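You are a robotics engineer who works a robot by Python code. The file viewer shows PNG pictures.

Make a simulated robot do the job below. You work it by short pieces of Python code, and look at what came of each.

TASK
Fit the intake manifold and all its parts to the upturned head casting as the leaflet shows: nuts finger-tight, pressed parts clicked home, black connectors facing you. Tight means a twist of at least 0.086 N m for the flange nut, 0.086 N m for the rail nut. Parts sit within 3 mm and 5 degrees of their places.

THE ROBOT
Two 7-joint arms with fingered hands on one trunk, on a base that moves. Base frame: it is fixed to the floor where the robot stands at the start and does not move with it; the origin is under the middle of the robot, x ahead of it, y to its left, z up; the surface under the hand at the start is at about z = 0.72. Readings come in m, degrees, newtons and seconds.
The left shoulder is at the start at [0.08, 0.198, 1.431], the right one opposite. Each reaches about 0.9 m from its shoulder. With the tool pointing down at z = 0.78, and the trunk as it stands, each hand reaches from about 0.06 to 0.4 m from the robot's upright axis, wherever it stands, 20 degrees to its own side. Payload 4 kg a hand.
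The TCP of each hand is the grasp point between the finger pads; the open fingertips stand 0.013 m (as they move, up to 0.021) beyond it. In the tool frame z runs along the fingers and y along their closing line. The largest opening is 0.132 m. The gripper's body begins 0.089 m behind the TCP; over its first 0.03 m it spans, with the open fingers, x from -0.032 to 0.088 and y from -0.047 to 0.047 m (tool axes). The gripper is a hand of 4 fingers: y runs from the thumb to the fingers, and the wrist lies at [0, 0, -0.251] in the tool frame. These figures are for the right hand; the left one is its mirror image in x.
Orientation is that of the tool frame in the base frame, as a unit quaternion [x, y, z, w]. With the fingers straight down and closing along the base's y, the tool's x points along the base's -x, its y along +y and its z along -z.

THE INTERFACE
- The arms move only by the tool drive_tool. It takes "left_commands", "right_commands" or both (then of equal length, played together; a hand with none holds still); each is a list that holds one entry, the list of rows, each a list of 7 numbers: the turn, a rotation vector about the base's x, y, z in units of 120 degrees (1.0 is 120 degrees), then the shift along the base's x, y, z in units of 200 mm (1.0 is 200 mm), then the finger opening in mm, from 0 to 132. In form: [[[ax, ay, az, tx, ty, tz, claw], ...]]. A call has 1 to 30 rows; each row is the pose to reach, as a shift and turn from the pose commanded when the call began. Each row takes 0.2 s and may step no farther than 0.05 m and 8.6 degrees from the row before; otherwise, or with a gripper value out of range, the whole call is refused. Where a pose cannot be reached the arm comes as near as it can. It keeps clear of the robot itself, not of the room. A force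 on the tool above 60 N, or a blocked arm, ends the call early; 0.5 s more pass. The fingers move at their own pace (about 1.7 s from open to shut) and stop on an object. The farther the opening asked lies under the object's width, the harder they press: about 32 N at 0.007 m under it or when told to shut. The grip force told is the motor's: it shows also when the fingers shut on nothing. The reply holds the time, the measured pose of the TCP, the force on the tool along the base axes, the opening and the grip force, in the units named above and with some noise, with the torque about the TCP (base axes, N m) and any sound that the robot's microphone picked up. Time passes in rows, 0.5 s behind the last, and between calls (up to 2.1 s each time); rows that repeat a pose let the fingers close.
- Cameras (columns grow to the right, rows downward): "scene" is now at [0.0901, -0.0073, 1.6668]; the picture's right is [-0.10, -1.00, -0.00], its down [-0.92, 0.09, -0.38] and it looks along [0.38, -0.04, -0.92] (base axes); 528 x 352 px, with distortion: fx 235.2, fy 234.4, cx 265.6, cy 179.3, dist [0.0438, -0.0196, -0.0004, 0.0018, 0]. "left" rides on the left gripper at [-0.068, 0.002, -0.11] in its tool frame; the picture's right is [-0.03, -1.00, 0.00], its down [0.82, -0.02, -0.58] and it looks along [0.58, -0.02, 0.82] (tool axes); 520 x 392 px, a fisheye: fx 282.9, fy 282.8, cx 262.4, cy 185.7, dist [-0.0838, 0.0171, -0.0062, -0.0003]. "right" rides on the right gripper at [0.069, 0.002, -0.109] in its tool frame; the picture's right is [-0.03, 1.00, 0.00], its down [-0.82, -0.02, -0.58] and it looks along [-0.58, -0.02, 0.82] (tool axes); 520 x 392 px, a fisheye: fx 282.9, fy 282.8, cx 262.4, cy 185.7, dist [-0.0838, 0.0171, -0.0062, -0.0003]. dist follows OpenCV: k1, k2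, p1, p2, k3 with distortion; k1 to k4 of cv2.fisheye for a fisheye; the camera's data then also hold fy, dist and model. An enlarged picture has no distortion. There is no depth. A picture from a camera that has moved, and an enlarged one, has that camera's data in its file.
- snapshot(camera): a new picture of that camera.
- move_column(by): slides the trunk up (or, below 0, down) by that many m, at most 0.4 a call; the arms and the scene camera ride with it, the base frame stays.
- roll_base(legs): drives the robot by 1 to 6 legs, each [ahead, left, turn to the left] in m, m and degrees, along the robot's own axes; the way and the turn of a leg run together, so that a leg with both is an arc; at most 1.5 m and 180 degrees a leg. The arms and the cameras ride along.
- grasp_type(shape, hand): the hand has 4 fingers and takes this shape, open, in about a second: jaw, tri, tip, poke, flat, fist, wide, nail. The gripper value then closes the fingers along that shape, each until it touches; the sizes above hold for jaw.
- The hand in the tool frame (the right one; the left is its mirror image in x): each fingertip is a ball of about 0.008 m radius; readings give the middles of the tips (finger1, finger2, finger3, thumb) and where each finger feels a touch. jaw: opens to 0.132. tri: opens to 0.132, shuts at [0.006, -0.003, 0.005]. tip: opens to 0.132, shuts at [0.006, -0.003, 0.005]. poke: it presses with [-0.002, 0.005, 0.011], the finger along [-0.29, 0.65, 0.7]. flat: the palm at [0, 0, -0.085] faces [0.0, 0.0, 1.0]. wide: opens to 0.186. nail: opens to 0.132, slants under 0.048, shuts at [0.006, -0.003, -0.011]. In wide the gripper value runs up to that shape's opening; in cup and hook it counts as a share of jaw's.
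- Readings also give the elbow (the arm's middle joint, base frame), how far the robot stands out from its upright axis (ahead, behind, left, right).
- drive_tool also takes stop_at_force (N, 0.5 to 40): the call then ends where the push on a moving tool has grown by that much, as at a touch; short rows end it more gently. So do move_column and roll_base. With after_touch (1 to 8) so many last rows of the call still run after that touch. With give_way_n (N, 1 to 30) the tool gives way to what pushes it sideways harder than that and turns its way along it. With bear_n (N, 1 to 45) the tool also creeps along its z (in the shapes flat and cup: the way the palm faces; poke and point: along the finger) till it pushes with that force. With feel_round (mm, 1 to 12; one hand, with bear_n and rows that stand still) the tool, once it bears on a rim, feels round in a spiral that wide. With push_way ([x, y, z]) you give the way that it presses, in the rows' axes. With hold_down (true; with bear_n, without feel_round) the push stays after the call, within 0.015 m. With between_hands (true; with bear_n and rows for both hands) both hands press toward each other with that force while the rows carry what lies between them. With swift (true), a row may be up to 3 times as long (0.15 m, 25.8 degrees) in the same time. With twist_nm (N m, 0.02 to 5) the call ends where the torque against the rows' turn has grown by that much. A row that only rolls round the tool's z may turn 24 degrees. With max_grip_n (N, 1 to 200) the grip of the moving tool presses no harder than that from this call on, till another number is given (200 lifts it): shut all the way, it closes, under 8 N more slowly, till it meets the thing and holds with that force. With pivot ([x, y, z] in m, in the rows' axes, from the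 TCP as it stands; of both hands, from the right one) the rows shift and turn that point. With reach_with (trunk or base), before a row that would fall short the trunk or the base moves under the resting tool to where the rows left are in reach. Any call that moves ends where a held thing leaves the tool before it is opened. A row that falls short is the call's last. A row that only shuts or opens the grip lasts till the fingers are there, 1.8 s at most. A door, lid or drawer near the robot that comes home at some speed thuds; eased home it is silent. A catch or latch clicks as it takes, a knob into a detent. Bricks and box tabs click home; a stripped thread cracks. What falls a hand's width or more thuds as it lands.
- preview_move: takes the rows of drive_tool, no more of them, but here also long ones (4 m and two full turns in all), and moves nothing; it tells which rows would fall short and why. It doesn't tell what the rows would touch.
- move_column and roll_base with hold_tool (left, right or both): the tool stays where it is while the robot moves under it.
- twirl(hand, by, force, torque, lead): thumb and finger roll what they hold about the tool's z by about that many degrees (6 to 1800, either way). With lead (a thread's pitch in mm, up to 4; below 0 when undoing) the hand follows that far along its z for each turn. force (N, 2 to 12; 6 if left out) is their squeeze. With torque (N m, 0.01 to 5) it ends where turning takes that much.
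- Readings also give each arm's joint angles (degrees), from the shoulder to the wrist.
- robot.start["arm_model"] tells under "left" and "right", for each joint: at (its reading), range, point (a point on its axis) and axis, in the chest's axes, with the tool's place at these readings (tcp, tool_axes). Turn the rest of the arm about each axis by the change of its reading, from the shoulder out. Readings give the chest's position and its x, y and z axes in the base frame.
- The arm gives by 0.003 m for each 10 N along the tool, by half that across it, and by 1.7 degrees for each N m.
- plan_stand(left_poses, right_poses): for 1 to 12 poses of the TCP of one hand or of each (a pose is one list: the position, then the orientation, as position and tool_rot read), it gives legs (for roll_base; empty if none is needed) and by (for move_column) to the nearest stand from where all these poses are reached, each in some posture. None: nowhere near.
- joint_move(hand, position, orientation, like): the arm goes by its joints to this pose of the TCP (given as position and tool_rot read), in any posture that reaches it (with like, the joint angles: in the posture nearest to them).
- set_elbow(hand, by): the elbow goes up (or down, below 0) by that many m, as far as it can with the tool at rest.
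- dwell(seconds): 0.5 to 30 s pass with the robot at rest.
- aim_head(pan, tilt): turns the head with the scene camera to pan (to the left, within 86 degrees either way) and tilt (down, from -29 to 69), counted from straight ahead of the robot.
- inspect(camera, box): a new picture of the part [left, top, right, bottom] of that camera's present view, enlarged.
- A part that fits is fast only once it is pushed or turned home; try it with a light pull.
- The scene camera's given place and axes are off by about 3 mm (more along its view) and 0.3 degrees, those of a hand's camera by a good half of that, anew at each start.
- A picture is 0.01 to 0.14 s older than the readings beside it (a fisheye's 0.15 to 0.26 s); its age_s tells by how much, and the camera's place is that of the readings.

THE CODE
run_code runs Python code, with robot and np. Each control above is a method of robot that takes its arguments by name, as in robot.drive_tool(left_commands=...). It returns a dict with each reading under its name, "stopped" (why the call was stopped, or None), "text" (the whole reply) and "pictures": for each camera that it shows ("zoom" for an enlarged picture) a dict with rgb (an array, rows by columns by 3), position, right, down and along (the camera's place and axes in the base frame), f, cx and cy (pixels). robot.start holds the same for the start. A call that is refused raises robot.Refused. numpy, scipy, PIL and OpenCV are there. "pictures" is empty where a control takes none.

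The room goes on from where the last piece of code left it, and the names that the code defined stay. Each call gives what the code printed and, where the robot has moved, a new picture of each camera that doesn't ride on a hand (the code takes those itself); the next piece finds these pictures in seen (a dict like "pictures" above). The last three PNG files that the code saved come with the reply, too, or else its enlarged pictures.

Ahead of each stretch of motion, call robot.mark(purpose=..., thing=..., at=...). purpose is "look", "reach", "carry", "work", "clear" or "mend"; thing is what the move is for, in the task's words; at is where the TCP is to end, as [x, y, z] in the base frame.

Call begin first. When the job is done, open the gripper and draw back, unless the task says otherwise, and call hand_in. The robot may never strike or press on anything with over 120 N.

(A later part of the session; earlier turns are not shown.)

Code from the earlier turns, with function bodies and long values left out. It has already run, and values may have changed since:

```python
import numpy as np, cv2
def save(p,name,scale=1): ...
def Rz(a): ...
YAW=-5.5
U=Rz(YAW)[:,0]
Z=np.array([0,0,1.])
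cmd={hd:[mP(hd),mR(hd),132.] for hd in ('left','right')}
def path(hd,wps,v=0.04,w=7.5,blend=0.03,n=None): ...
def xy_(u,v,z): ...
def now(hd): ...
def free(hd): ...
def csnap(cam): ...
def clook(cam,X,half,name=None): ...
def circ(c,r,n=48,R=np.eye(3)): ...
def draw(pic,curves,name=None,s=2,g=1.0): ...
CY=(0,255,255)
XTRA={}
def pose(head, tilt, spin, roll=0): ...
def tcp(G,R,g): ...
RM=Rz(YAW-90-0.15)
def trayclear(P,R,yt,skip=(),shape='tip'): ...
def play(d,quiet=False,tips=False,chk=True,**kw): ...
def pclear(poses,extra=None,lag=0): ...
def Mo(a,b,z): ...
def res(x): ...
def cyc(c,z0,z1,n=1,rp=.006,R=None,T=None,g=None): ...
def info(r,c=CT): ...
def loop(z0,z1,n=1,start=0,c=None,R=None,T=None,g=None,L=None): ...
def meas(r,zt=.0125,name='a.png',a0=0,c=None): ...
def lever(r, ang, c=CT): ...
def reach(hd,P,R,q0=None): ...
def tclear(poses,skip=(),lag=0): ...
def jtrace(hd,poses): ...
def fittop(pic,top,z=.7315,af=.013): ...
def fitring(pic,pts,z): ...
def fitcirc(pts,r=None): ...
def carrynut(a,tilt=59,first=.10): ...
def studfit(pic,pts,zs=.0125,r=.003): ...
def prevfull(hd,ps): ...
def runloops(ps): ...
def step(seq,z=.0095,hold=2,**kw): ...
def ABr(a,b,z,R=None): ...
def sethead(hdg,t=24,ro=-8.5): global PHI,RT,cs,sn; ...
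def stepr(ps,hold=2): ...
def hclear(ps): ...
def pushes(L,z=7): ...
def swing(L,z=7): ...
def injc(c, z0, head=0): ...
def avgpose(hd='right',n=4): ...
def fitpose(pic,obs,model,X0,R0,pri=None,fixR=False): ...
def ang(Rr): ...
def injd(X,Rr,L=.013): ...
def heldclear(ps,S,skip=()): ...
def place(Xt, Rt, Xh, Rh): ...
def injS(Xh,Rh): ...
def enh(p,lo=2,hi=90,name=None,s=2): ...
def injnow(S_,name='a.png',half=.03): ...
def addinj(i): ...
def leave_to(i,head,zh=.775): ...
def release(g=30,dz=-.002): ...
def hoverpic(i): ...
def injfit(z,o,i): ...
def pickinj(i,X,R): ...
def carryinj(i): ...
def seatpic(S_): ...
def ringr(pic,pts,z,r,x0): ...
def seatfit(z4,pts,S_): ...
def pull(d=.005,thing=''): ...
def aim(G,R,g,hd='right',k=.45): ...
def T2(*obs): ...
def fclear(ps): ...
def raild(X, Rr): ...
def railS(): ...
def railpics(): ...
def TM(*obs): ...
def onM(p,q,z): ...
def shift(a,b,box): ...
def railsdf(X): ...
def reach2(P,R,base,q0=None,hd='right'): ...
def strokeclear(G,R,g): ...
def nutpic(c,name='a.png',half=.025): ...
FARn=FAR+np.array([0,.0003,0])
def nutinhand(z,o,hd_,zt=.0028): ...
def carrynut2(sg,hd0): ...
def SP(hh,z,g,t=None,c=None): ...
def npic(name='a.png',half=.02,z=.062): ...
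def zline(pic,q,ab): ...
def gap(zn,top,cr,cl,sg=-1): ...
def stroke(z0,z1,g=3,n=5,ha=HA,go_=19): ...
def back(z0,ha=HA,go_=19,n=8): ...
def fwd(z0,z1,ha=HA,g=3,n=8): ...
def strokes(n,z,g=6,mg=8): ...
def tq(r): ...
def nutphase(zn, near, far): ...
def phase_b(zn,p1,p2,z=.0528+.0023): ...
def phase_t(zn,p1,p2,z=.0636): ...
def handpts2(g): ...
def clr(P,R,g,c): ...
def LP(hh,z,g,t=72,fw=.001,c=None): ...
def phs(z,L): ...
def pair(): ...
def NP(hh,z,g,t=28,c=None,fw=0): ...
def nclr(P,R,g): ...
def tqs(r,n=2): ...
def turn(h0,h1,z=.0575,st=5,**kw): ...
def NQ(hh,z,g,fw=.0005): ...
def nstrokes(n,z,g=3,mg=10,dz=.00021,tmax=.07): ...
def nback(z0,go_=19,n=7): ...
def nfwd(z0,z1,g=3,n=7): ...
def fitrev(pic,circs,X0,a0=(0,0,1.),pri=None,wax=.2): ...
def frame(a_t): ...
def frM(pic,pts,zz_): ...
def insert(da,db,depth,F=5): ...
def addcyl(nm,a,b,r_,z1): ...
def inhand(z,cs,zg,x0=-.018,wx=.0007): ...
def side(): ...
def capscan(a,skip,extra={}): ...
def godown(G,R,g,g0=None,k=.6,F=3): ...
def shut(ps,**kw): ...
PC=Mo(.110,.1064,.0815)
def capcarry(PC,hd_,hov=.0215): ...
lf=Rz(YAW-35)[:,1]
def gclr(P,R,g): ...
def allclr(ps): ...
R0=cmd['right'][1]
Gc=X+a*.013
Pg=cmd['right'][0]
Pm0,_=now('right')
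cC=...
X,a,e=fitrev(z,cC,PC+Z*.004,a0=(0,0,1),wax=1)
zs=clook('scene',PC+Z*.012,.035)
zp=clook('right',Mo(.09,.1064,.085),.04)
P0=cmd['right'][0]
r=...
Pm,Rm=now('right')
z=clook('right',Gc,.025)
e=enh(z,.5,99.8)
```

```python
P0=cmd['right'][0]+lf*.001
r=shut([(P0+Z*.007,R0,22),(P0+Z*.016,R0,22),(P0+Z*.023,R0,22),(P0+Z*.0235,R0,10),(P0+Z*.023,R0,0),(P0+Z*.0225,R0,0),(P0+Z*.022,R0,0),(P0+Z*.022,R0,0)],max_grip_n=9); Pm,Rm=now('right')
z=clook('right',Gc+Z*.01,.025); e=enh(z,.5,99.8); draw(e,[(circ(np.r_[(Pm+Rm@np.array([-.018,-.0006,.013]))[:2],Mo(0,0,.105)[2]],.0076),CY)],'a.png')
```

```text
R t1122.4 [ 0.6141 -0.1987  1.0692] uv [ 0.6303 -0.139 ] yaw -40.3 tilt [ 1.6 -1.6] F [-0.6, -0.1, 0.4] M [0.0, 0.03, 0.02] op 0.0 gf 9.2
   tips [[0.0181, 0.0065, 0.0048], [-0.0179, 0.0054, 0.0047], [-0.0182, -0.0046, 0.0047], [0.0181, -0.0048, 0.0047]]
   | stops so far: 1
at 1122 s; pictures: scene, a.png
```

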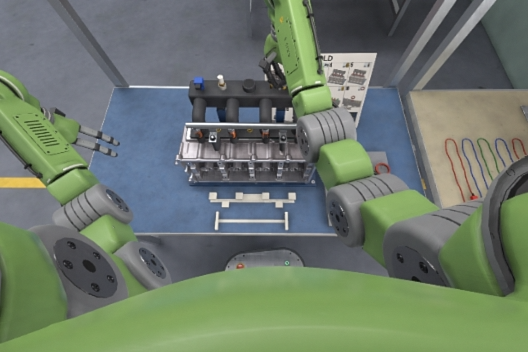

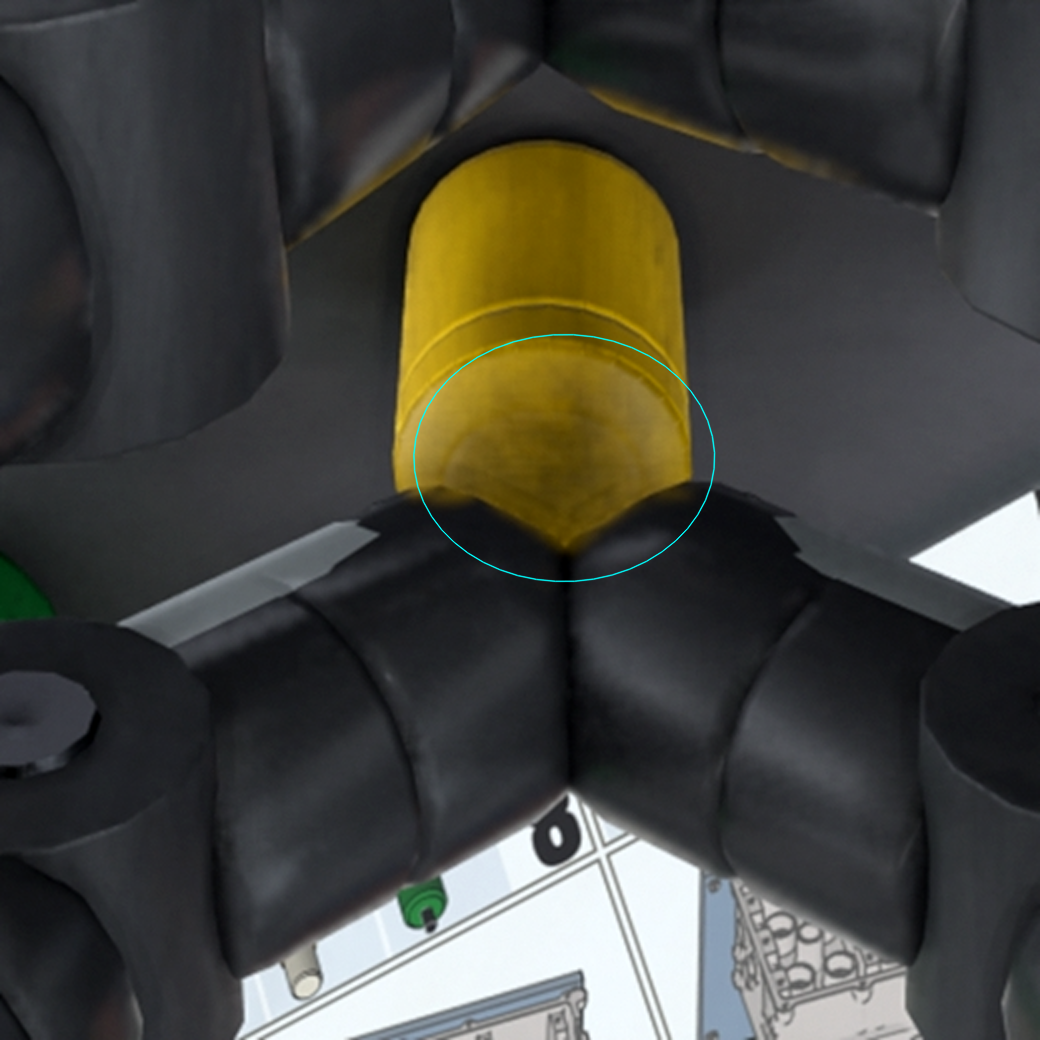

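```python
P0=cmd['right'][0]-lf*.001; Pm0,_=now('right')
robot.mark(purpose='work',thing='first yellow cap',at=(P0-Z*.009).tolist())
r=play({'right':[(P0-Z*d,R0,0) for d in (.002,.005,.007,.009,.011,.013,.015,.017,.017)]},tips=True,stop_at_force=11); Pm,Rm=now('right'); print(Pm-Pm0)
z=clook('right',Gc+Z*.005,.025); e=enh(z,.5,99.8,'a.png')
```

```text
R t1124.4 [ 0.613  -0.1991  1.0615] uv [ 0.6292 -0.1394] yaw -40.4 tilt [ 1.8 -1.9] F [1.0, 0.2, 2.9] M [0.04, -0.04, 0.02] op 0.0 gf 8.9
   tips [[0.0181, 0.0065, 0.0048], [-0.0179, 0.0054, 0.0047], [-0.0182, -0.0046, 0.0047], [0.0181, -0.0048, 0.0047]]
   | heard: snap | stops so far: 1 | stopped in row 7 (right hand): the force on the tool changed by as much as was asked; the commanded pose now lies on the row's line, as far along as the tool got
[-0.0011 -0.0003 -0.0076]
at 1124 s; pictures: scene, a.png
```

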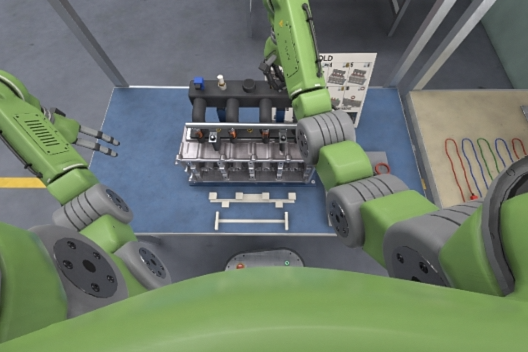

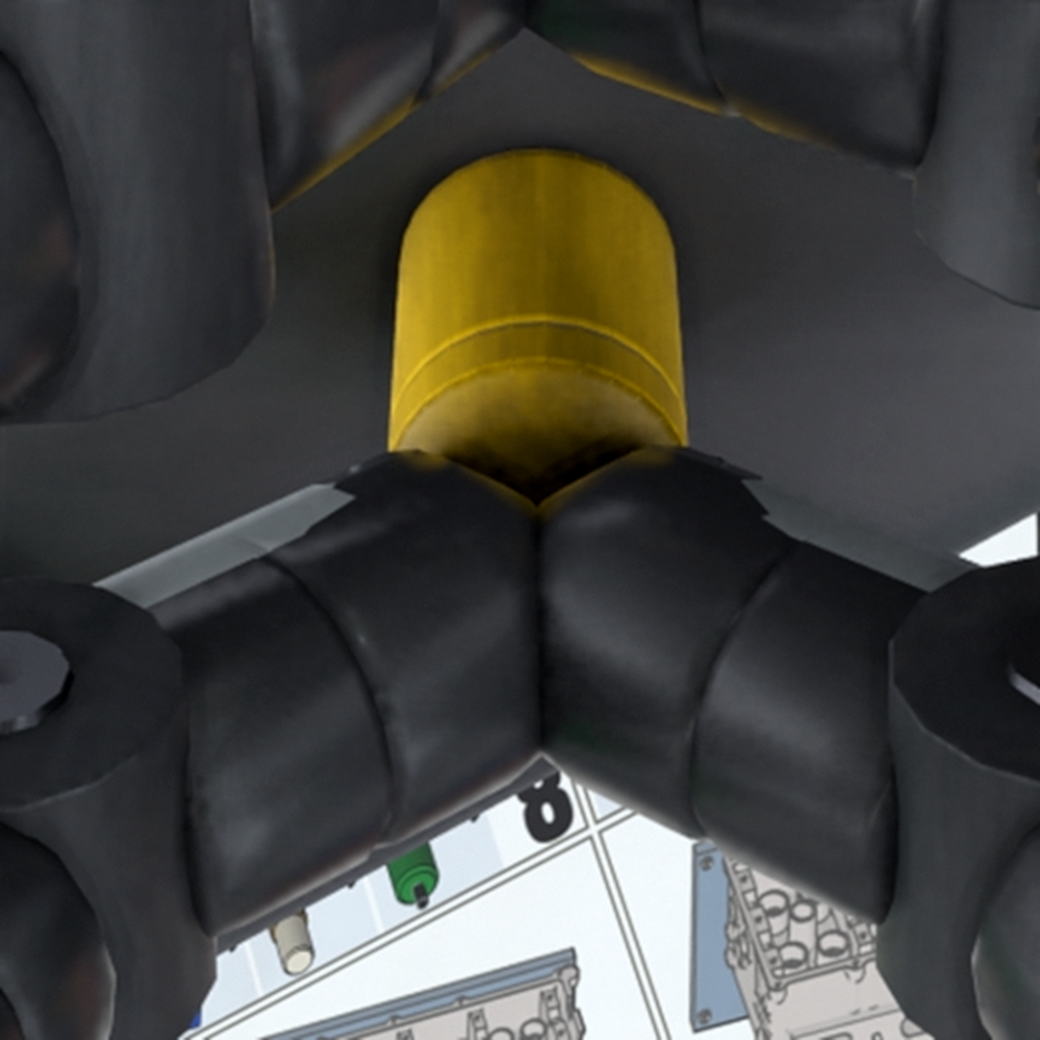

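```python
P0=cmd['right'][0]
r=shut([(P0+Z*.003,R0,0),(P0+Z*.0035,R0,22),(P0+Z*.002,R0,22),(P0-Z*.005,R0,22),(P0-Z*.012,R0,22),(P0-Z*.0155,R0,22),(P0-Z*.0156,R0,21),(P0-Z*.0155,R0,19),(P0-Z*.0155,R0,5)],max_grip_n=6)
z=clook('right',Gc,.025); e=enh(z,.5,99.8,'b.png')
F=pull(.003,'first yellow cap'); z=clook('right',Gc,.025); e=enh(z,.5,99.8,'a.png')
```

```text
R t1128.5 [ 0.612  -0.1998  1.0448] uv [ 0.6283 -0.1402] yaw -40.3 tilt [ 1.1 -1.2] F [1.3, -0.1, -3.0] M [0.07, 0.05, -0.02] op 0.0118 gf 6.2
   tips [[0.0178, 0.006, 0.002], [-0.0176, 0.0121, 0.0051], [-0.0183, -0.0128, 0.0054], [0.0184, -0.0097, 0.0029]]
   | right_touch: [-, [-0.0184, 0.0084, 0.004], [-0.0189, -0.0069, 0.0026], -] | stops so far: 1
R t1130.0 [ 0.6107 -0.1998  1.0485] uv [ 0.6271 -0.1403] yaw -40.4 tilt [ 1.3 -1.3] F [0.4, 0.1, 0.4] M [0.02, -0.01, -0.05] op 0.0117 gf 5.7
   | right_mean force: [0.19, 0.28, 0.04] | right_touch: [-, [-0.0191, 0.0074, 0.0045], [-0.0189, -0.0063, 0.0038], -] | heard: pop | stops so far: 1
at 1130 s; pictures: scene, b.png, a.png
```

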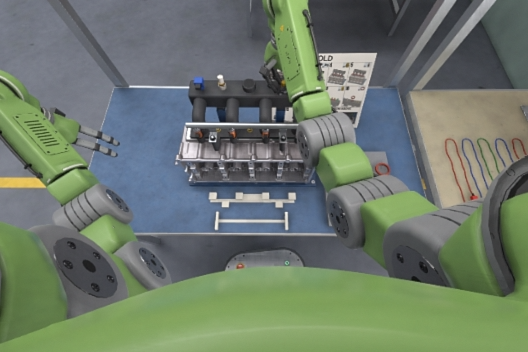

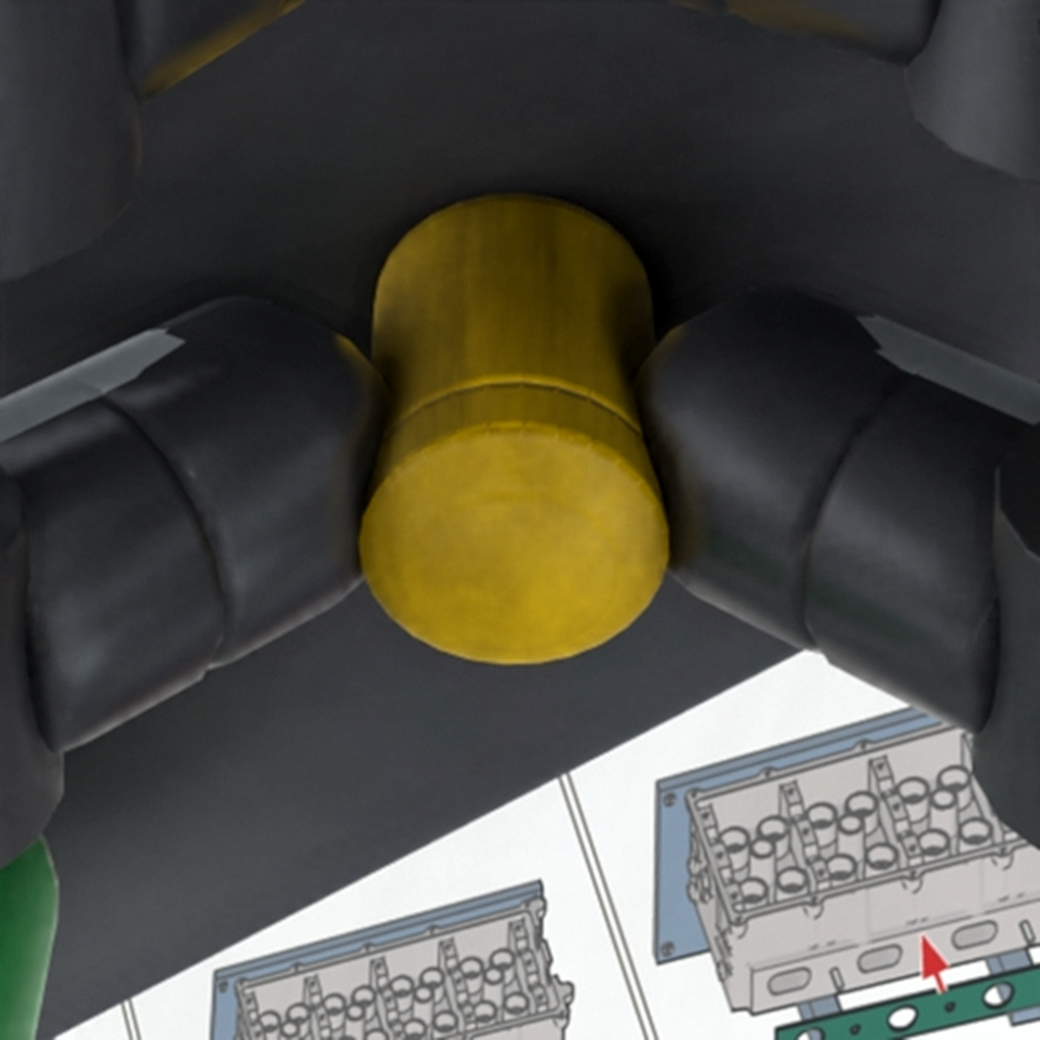

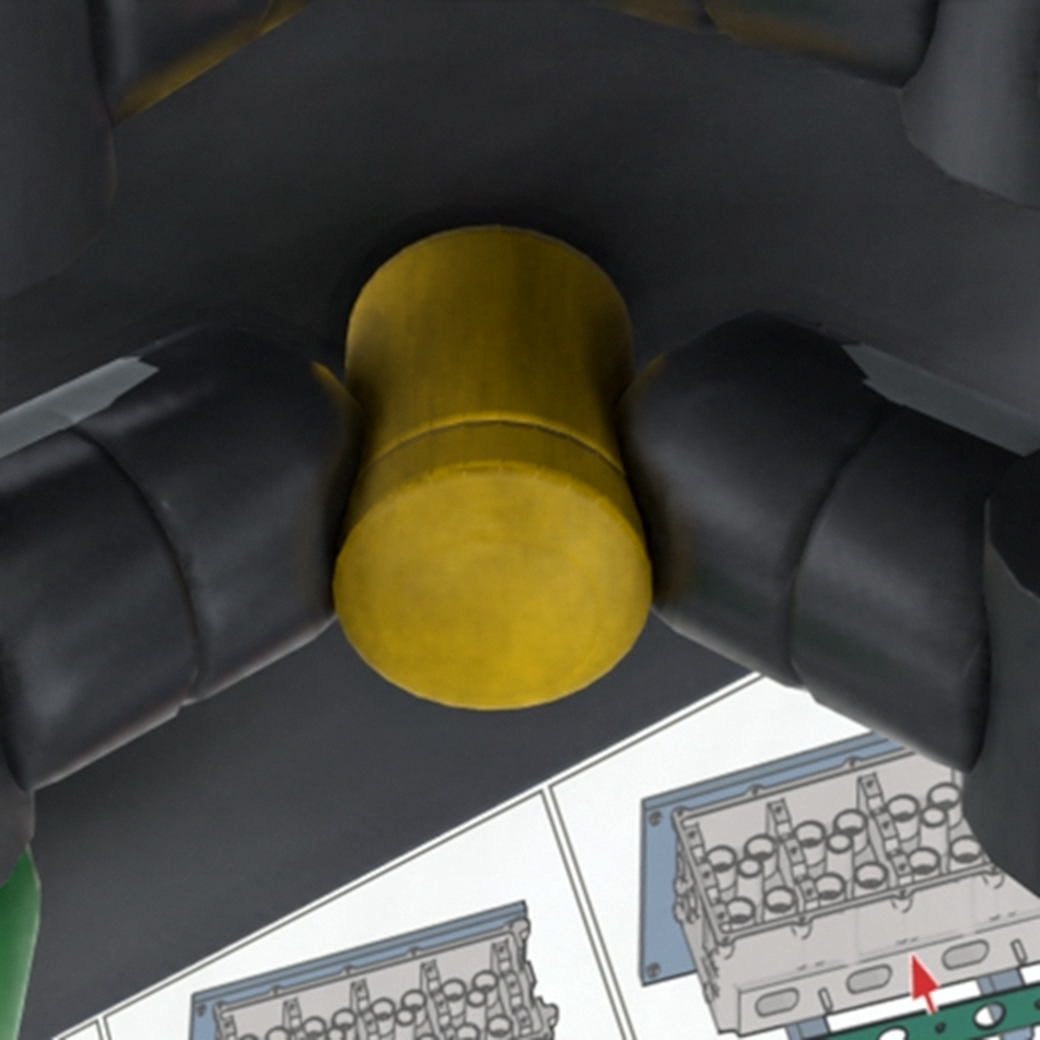

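```python
robot.mark(purpose='work',thing='first yellow cap',at=(P0).tolist())
P1=cmd['right'][0]; Pp=P0+Z*.008
r=shut([(P1-Z*.0005,R0,5),(P1-Z*.0005,R0,22),(P1+Z*.006,R0,22),(P1+Z*.014,R0,22),(Pp,R0,22),(Pp+Z*.0005,R0,10),(Pp,R0,0),(Pp-Z*.0002,R0,0),(Pp-Z*.0004,R0,0),(Pp-Z*.0004,R0,0)],max_grip_n=9); Pm,Rm=now('right')
z=clook('right',Gc+Z*.01,.025); e=enh(z,.5,99.8); draw(e,[(circ(np.r_[(Pm+Rm@np.array([-.018,-.0006,.013]))[:2],Mo(0,0,.105)[2]],.0076),CY)],'a.png')
```

```text
R t1134.4 [ 0.6114 -0.2002  1.068 ] uv [ 0.6278 -0.1407] yaw -40.3 tilt [ 1.2 -1.4] F [0.5, 0.2, 0.4] M [0.01, -0.01, 0.01] op 0.0 gf 9.7
   tips [[0.0178, 0.0045, 0.0045], [-0.0178, 0.0061, 0.0042], [-0.0183, -0.0049, 0.0058], [0.0184, -0.006, 0.0046]]
   | stops so far: 1
at 1134 s; pictures: scene, a.png
```

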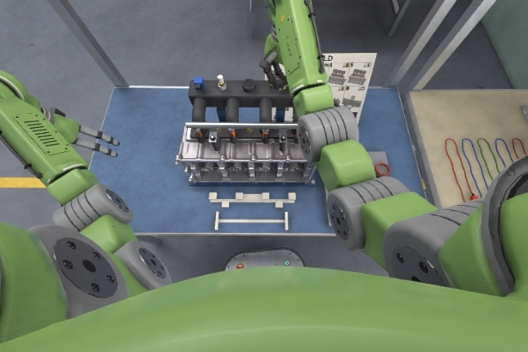

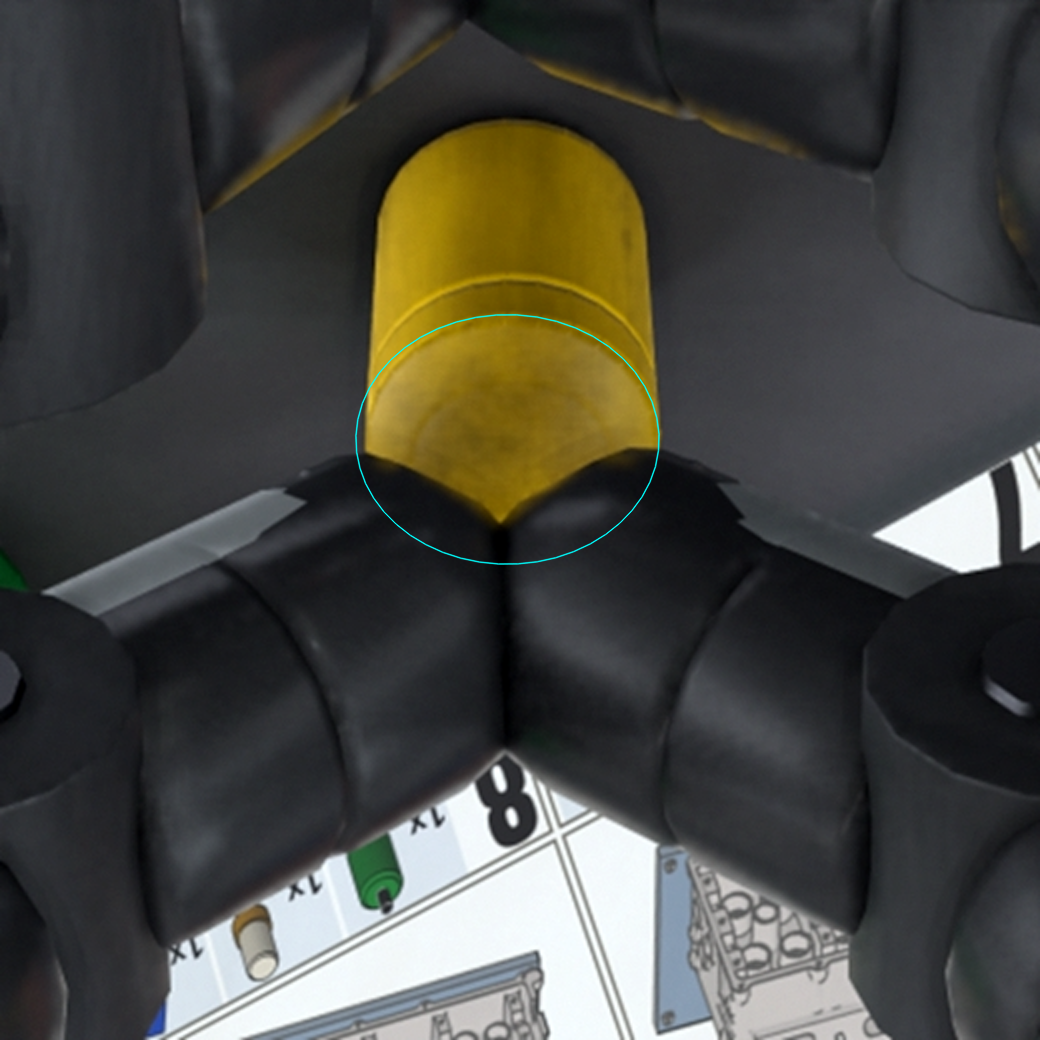

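```python
P0=cmd['right'][0]+lf*.0003; Pm0,_=now('right')
r=play({'right':[(P0-Z*d,R0,0) for d in (.002,.005,.007,.009,.011,.013,.015,.017,.017)]},tips=True,stop_at_force=11); Pm,Rm=now('right'); print(Pm-Pm0)
z=clook('right',Gc+Z*.005,.025); e=enh(z,.5,99.8,'a.png')
```

```text
R t1136.5 [ 0.6131 -0.1984  1.0608] uv [ 0.6293 -0.1387] yaw -40.4 tilt [ 1.4 -1.6] F [-0.1, 0.4, 4.0] M [-0.04, 0.0, 0.02] op 0.0 gf 8.9
   tips [[0.0178, 0.0045, 0.0045], [-0.0178, 0.0061, 0.0042], [-0.0183, -0.0049, 0.0058], [0.0184, -0.006, 0.0046]]
   | heard: snap | stops so far: 1 | stopped in row 8 (right hand): the force on the tool changed by as much as was asked; the commanded pose now lies on the row's line, as far along as the tool got
[ 0.0017  0.0018 -0.0073]
at 1136 s; pictures: scene, a.png
```

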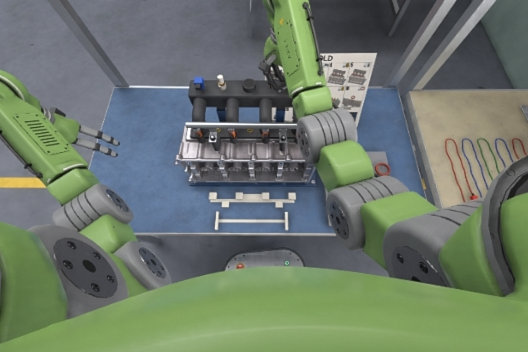

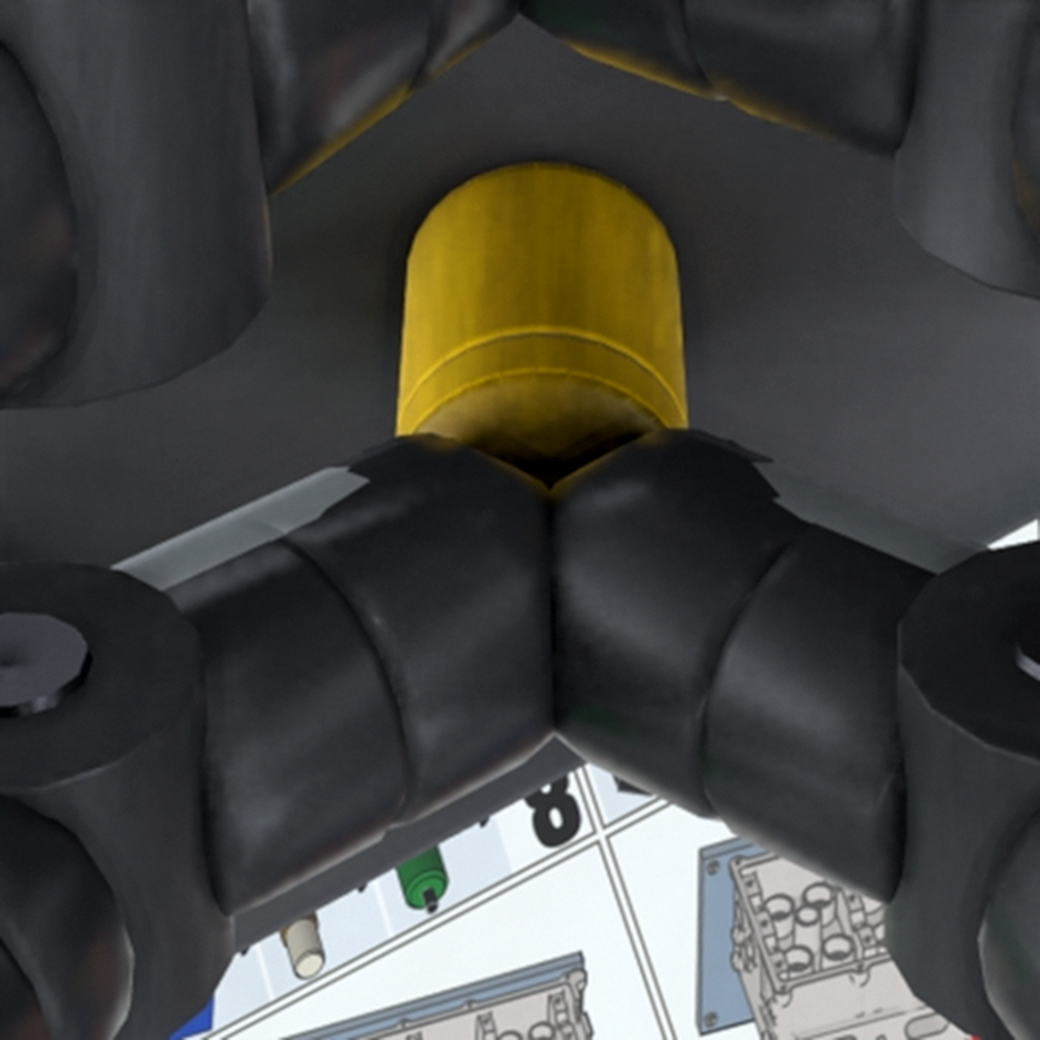

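```python
P0=cmd['right'][0]
r=shut([(P0+Z*.003,R0,0),(P0+Z*.0035,R0,22),(P0+Z*.002,R0,22),(P0-Z*.005,R0,22),(P0-Z*.012,R0,22),(P0-Z*.0155,R0,22),(P0-Z*.0156,R0,21),(P0-Z*.0155,R0,19),(P0-Z*.0155,R0,5),(P0-Z*.0155,R0,5),(P0-Z*.0155,R0,5)],max_grip_n=3.5)
z=clook('right',Gc,.025); e=enh(z,.5,99.8,'a.png')
```

```text
R t1144.5 [ 0.6117 -0.1999  1.044 ] uv [ 0.6281 -0.1403] yaw -40.4 tilt [ 1.2 -1.5] F [0.0, -0.1, -0.7] M [0.01, 0.0, -0.02] op 0.0102 gf 3.5
   tips [[0.0184, 0.0081, 0.0035], [-0.018, 0.0139, 0.0039], [-0.0183, -0.0118, 0.0047], [0.0177, -0.01, 0.0034]]
   | right_mean force: [0.46, 0.4, -0.17] | right_touch: [-, [-0.0196, 0.0085, 0.004], [-0.0196, -0.0072, 0.0036], -] | stops so far: 1
at 1145 s; pictures: scene, a.png
```

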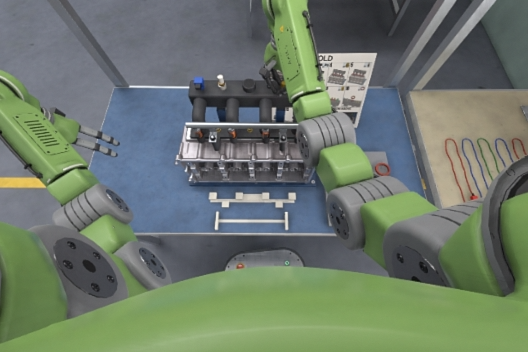

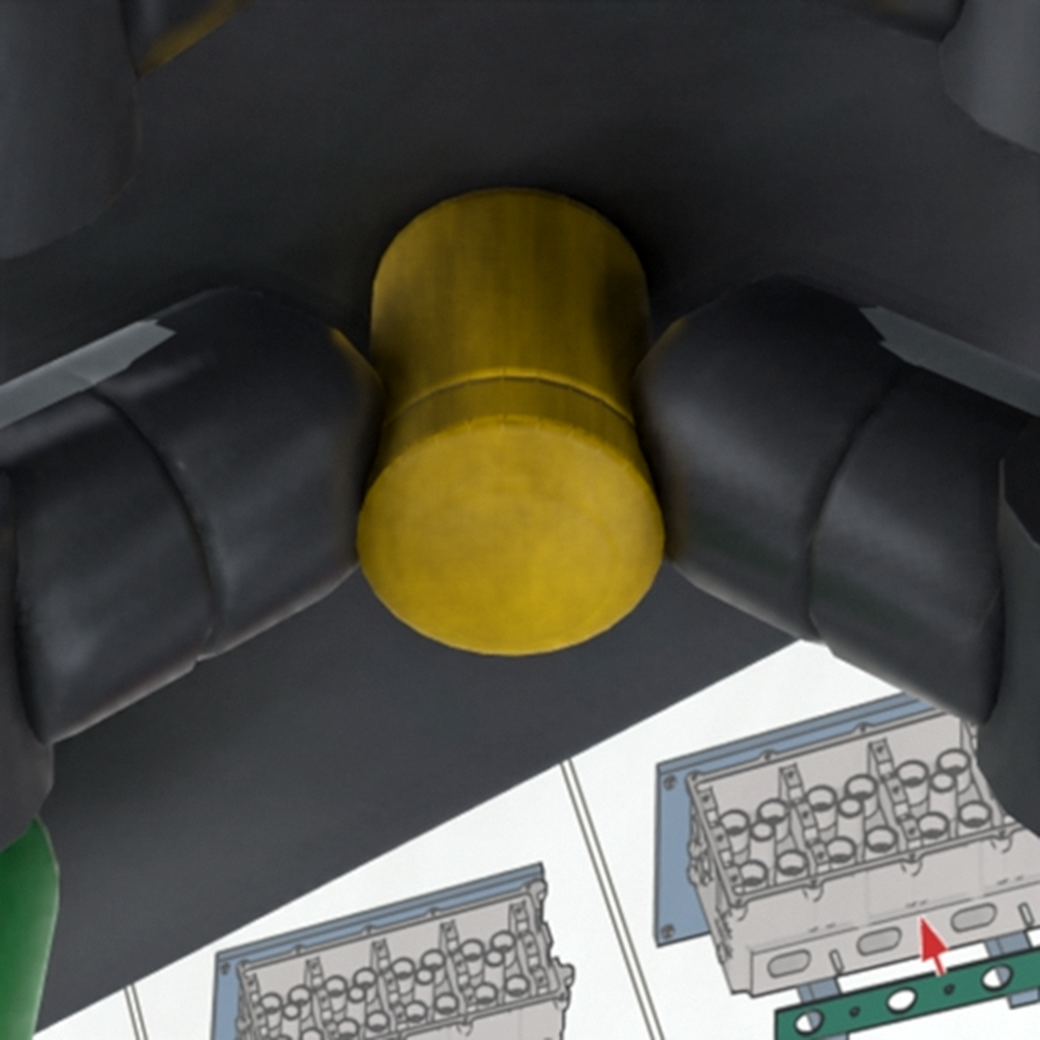

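```python
F=pull(.0012,'first yellow cap'); z=clook('right',Gc,.025); e=enh(z,.5,99.8,'a.png')
```

```text
R t1145.4 [ 0.6131 -0.1992  1.0459] uv [ 0.6294 -0.1396] yaw -40.3 tilt [ 1.2 -1.4] F [-1.1, 1.0, -1.6] M [0.06, 0.03, 0.05] op 0.0102 gf 3.3
   | right_mean force: [-0.68, 1.01, -1.64] | right_touch: [-, [-0.0191, 0.0091, 0.0043], [-0.0199, -0.0069, 0.0036], -] | stops so far: 1
at 1145 s; pictures: scene, a.png
```

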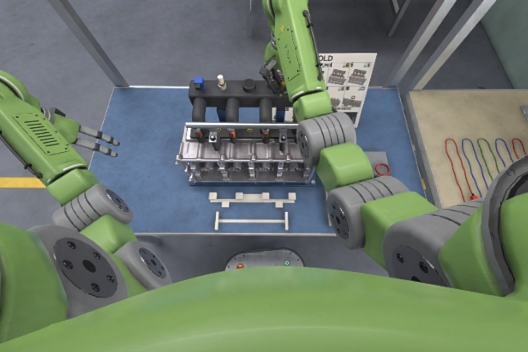

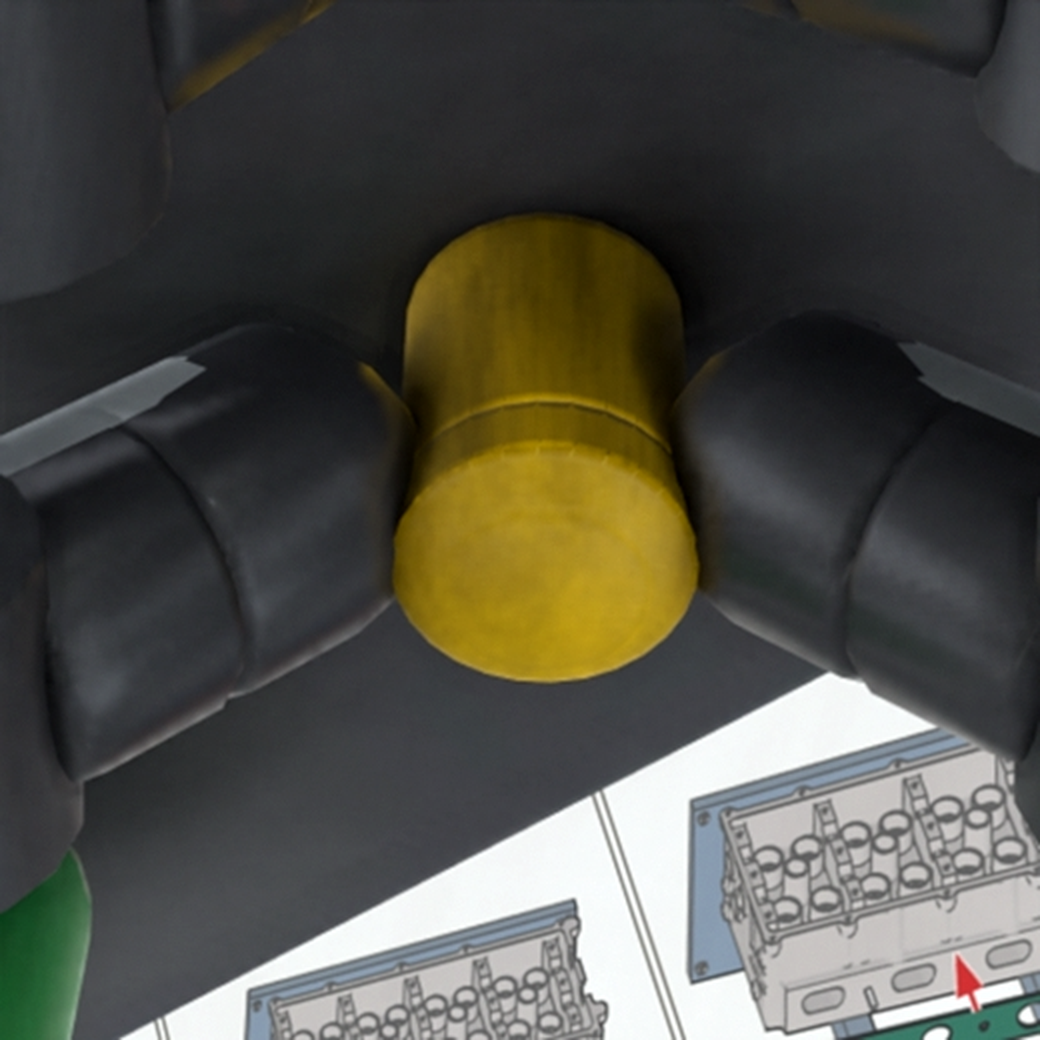

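```python
XTRA.pop('pin2'); addcyl('cap2',.110,.1060,.0076,.1025)
C0=xy_(.31,-.365,.7345)
for hd_ in (0,-30,-45,-60,-75):
    R=pose(hd_,1,0); print(hd_,tclear([(tcp(C0,R,FARn),R,27)],skip=('capB',)),trayclear(tcp(C0,R,FARn),R,.0215,('capB',)))
Rc0=pose(-55,1,0)
P,R_,g=cmd['right']; P=P-Z*.001
pre=[(P,R_,g),(P,R_,22),(P+Z*.010,R_,22),(P+Z*.026,R_,22)]
hov=tcp(C0+Z*.04,Rc0,FARn)
sv=list(cmd['right']); cmd['right']=list(pre[-1])
wps=[(P+Z*.05-U*.03,pose(-34,10,0),22),(xy_(.50,-.245,1.11),pose(-32,25,0),24),(xy_(.37,-.35,1.0),pose(-40,21,0),26),(hov+Z*.07,pose(-52,4,0),28),(hov,Rc0,28)]
ps=path('right',wps,v=.045,blend=.04); cmd['right']=sv
allp=pre+ps
print(len(allp),pclear(allp[2:],XTRA),pclear(allp[6:],XTRA),min(fclear(allp)),tclear(allp)); print(np.round(jtrace('right',allp)[::3])); print(prevfull('right',allp)[:300])
```

```text
0 (-9.7, 0, 'thrbox') {'thrbox': np.float64(-9.7), 'tray': np.float64(5.9), 'thr': np.float64(11.1), 'rail': np.float64(76.8)}
-30 (-1.9, 0, 'thrbox') {'thrbox': np.float64(-1.9), 'tray': np.float64(5.9), 'thr': np.float64(19.9), 'rail': np.float64(70.0)}
-45 (5.9, 0, 'tray') {'tray': np.float64(5.9), 'thrbox': np.float64(8.0), 'thr': np.float64(29.6), 'rail': np.float64(63.1)}
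-60 (5.9, 0, 'tray') {'tray': np.float64(5.9), 'thrbox': np.float64(17.5), 'thr': np.float64(40.3), 'rail': np.float64(62.0)}
-75 (5.9, 0, 'tray') {'tray': np.float64(5.9), 'thrbox': np.float64(24.3), 'thr': np.float64(50.5), 'rail': np.float64(66.4)}
20 (3.5, (0, 'cap2', 12)) (44.3, (3, 'rail', 24)) 77.1 (20.6, 19, 'thrbox')
[[-10.  34.  30.  51. 117. 149.  79.   0.]
 [-10.  34.  35.  47. 113. 154.  75.   0.]
 [-13.  -1.  67.  62.  96. 159.  64.   0.]
 [ -8. -29.  69.  93.  97. 153.  62.   0.]
 [  5. -39.  48. 117. 112. 140.  69.   0.]
 [ 16. -42.  36. 114. 131. 124.  82.   0.]
 [ 23. -37.  29.  99. 145. 108.  93.   0.]]
every row is in reach
right fingertips at the last pose, as now bent (base frame): [[0.262, -0.357, 0.775], [0.285, -0.385, 0.773], [0.261, -0.399, 0.773], [0.246, -0.366, 0.774]]
at 1145 s; pictures: scene
```

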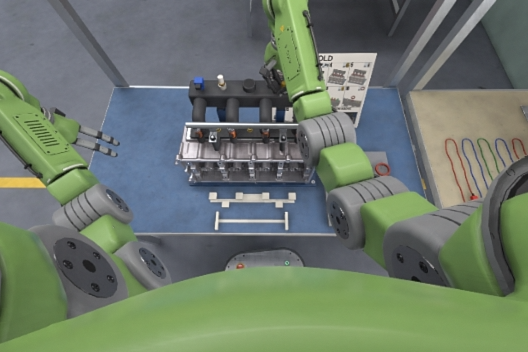

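```python
robot.mark(purpose='clear',thing='first yellow cap',at=pre[-1][0].tolist())
r=play({'right':pre[:2]},quiet=True); print(r['right_force'],r['right_opening'],[l for l in r['text'].split('\n') if 'heard' in l])
robot.mark(purpose='reach',thing='second yellow cap',at=tcp(C0,Rc0,FARn).tolist())
r=play({'right':allp[2:]+[allp[-1]]*2})
free('right'); cmd['right'][2]=28
z=clook('right',C0-Z*.003,.025); enh(z,.5,99.8,'a.png')
save(csnap('right'),'b.png',2)
zs=clook('scene',Mo(.11,.105,.1),.06); enh(zs,.5,99.5,'c.png')
```

```text
[0.9, -0.1, 0.1] 0.0229 []
R t1152.4 [ 0.2627 -0.3791  0.7781] uv [ 0.2978 -0.3521] yaw -60.6 tilt [ 0.3 -0.7] F [1.3, -0.2, -0.3] M [-0.01, 0.01, 0.05] op 0.0281 gf 0.0
   | right_mean force: [-0.31, -0.06, 0.09] | stops so far: 1
at 1152 s; pictures: scene, a.png, b.png, c.png
```

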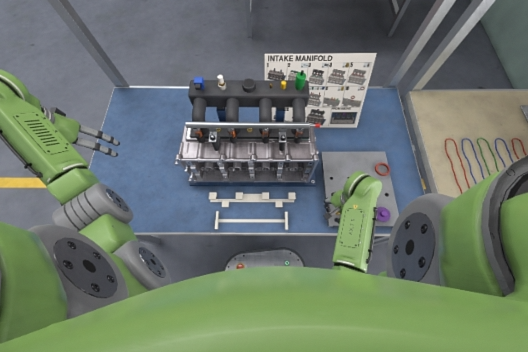

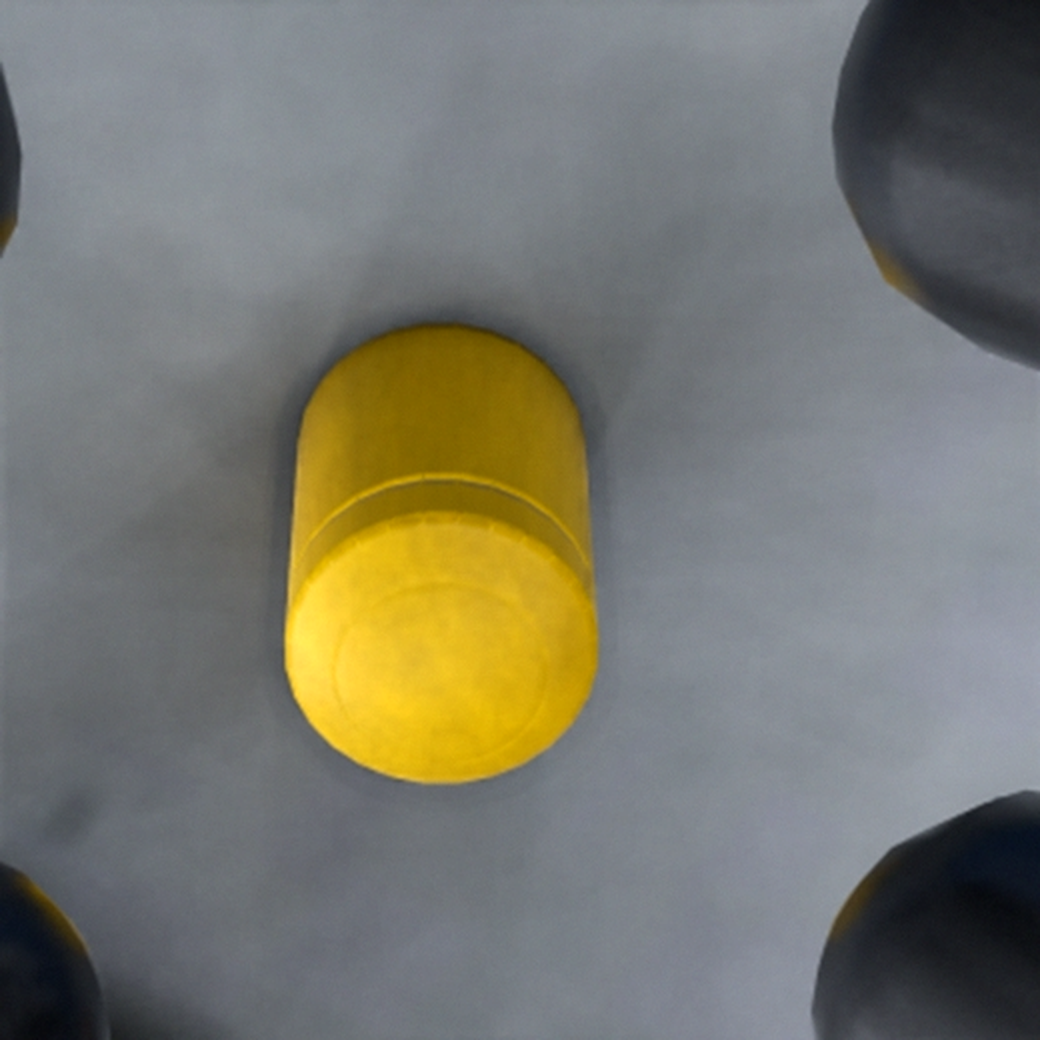

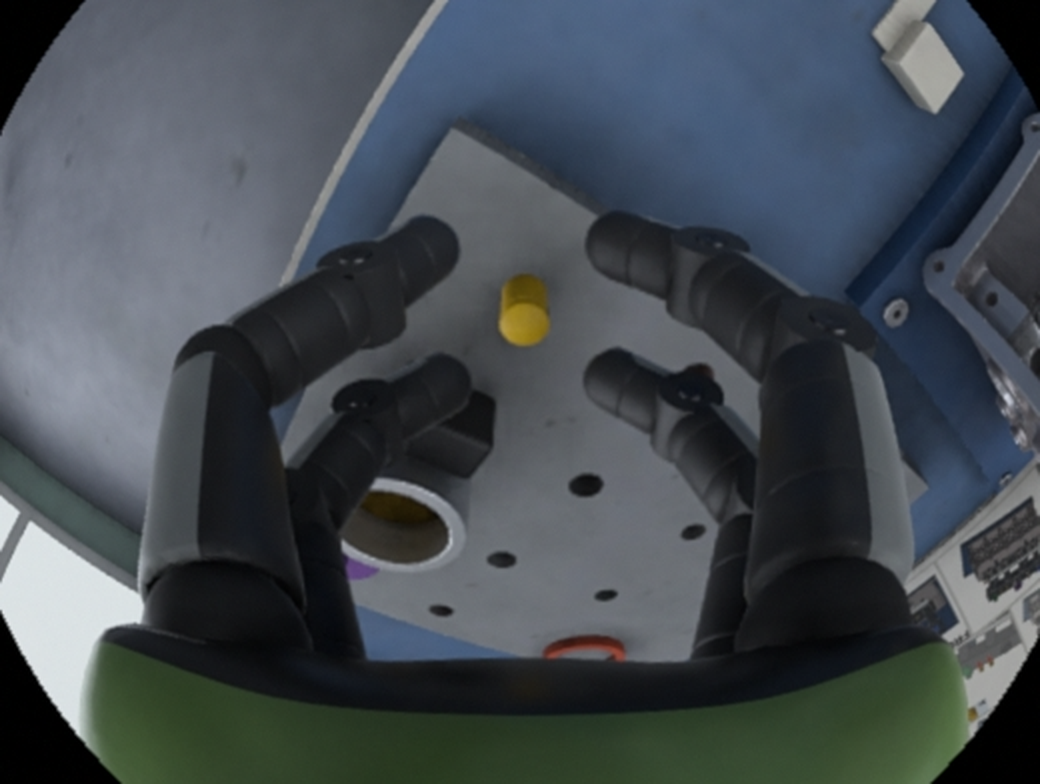

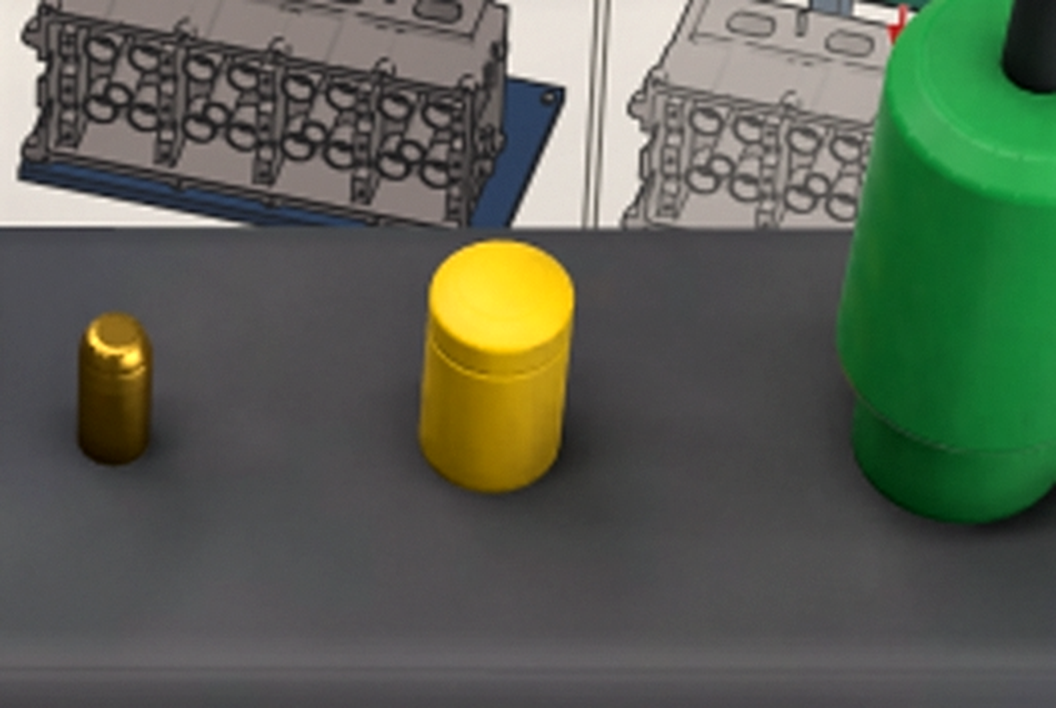

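```python
cb=[(301,415),(320,378),(355,347),(400,328),(440,323),(485,329),(530,352),(565,388),(582,425)]
ct=[(285,648),(300,592),(335,550),(385,520),(440,510),(500,520),(550,550),(585,595),(599,650),(585,705),(550,747),(500,775),(442,784),(385,775),(335,747),(300,705)]
c,r_,e=fitring(z,cb,.720); print(c,r_,e,fitring(z,ct,.740))
zTh=clook('right',xy_(.306,-.446,.75),.05); enh(zTh,.5,99.5,'b.png')
C0=xy_(c[0],c[1],.7358)
print(trayclear(tcp(C0,Rc0,FARn),Rc0,.0215,('capB',)))
Pg,Rg2,r=godown(C0,Rc0,26); Pm,Rm=now('right')
z=clook('right',C0,.025); e=enh(z,.5,99.8); draw(e,[(circ(Pm+Rm@np.array([-.0183,-.0006,.0045]),.0076),CY)],'a.png')
```

```text
[ 0.309  -0.3716  0.72  ] 0.007635411424282803 2.3986033093629545e-05 (array([ 0.3091, -0.3714,  0.74  ]), np.float64(0.007570496010821629), np.float64(2.8931251367609722e-05))
{'tray': np.float64(7.2), 'thrbox': np.float64(9.9), 'thr': np.float64(31.2), 'rail': np.float64(68.5)}
R t1153.9 [ 0.2649 -0.3824  0.74  ] uv [ 0.3004 -0.3553] yaw -60.6 tilt [ 0.4 -0.8] F [0.0, -0.3, 0.2] M [0.0, 0.01, 0.01] op 0.0261 gf 0.1
   tips [[0.0177, 0.0213, 0.0052], [-0.0188, 0.0209, 0.0059], [-0.0186, -0.0216, 0.0051], [0.0181, -0.0214, 0.0055]]
   | right_mean force: [0.32, 0.45, -0.01] | stops so far: 1
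[ 0.3109 -0.3699  0.7352]
at 1154 s; pictures: scene, b.png, a.png
```

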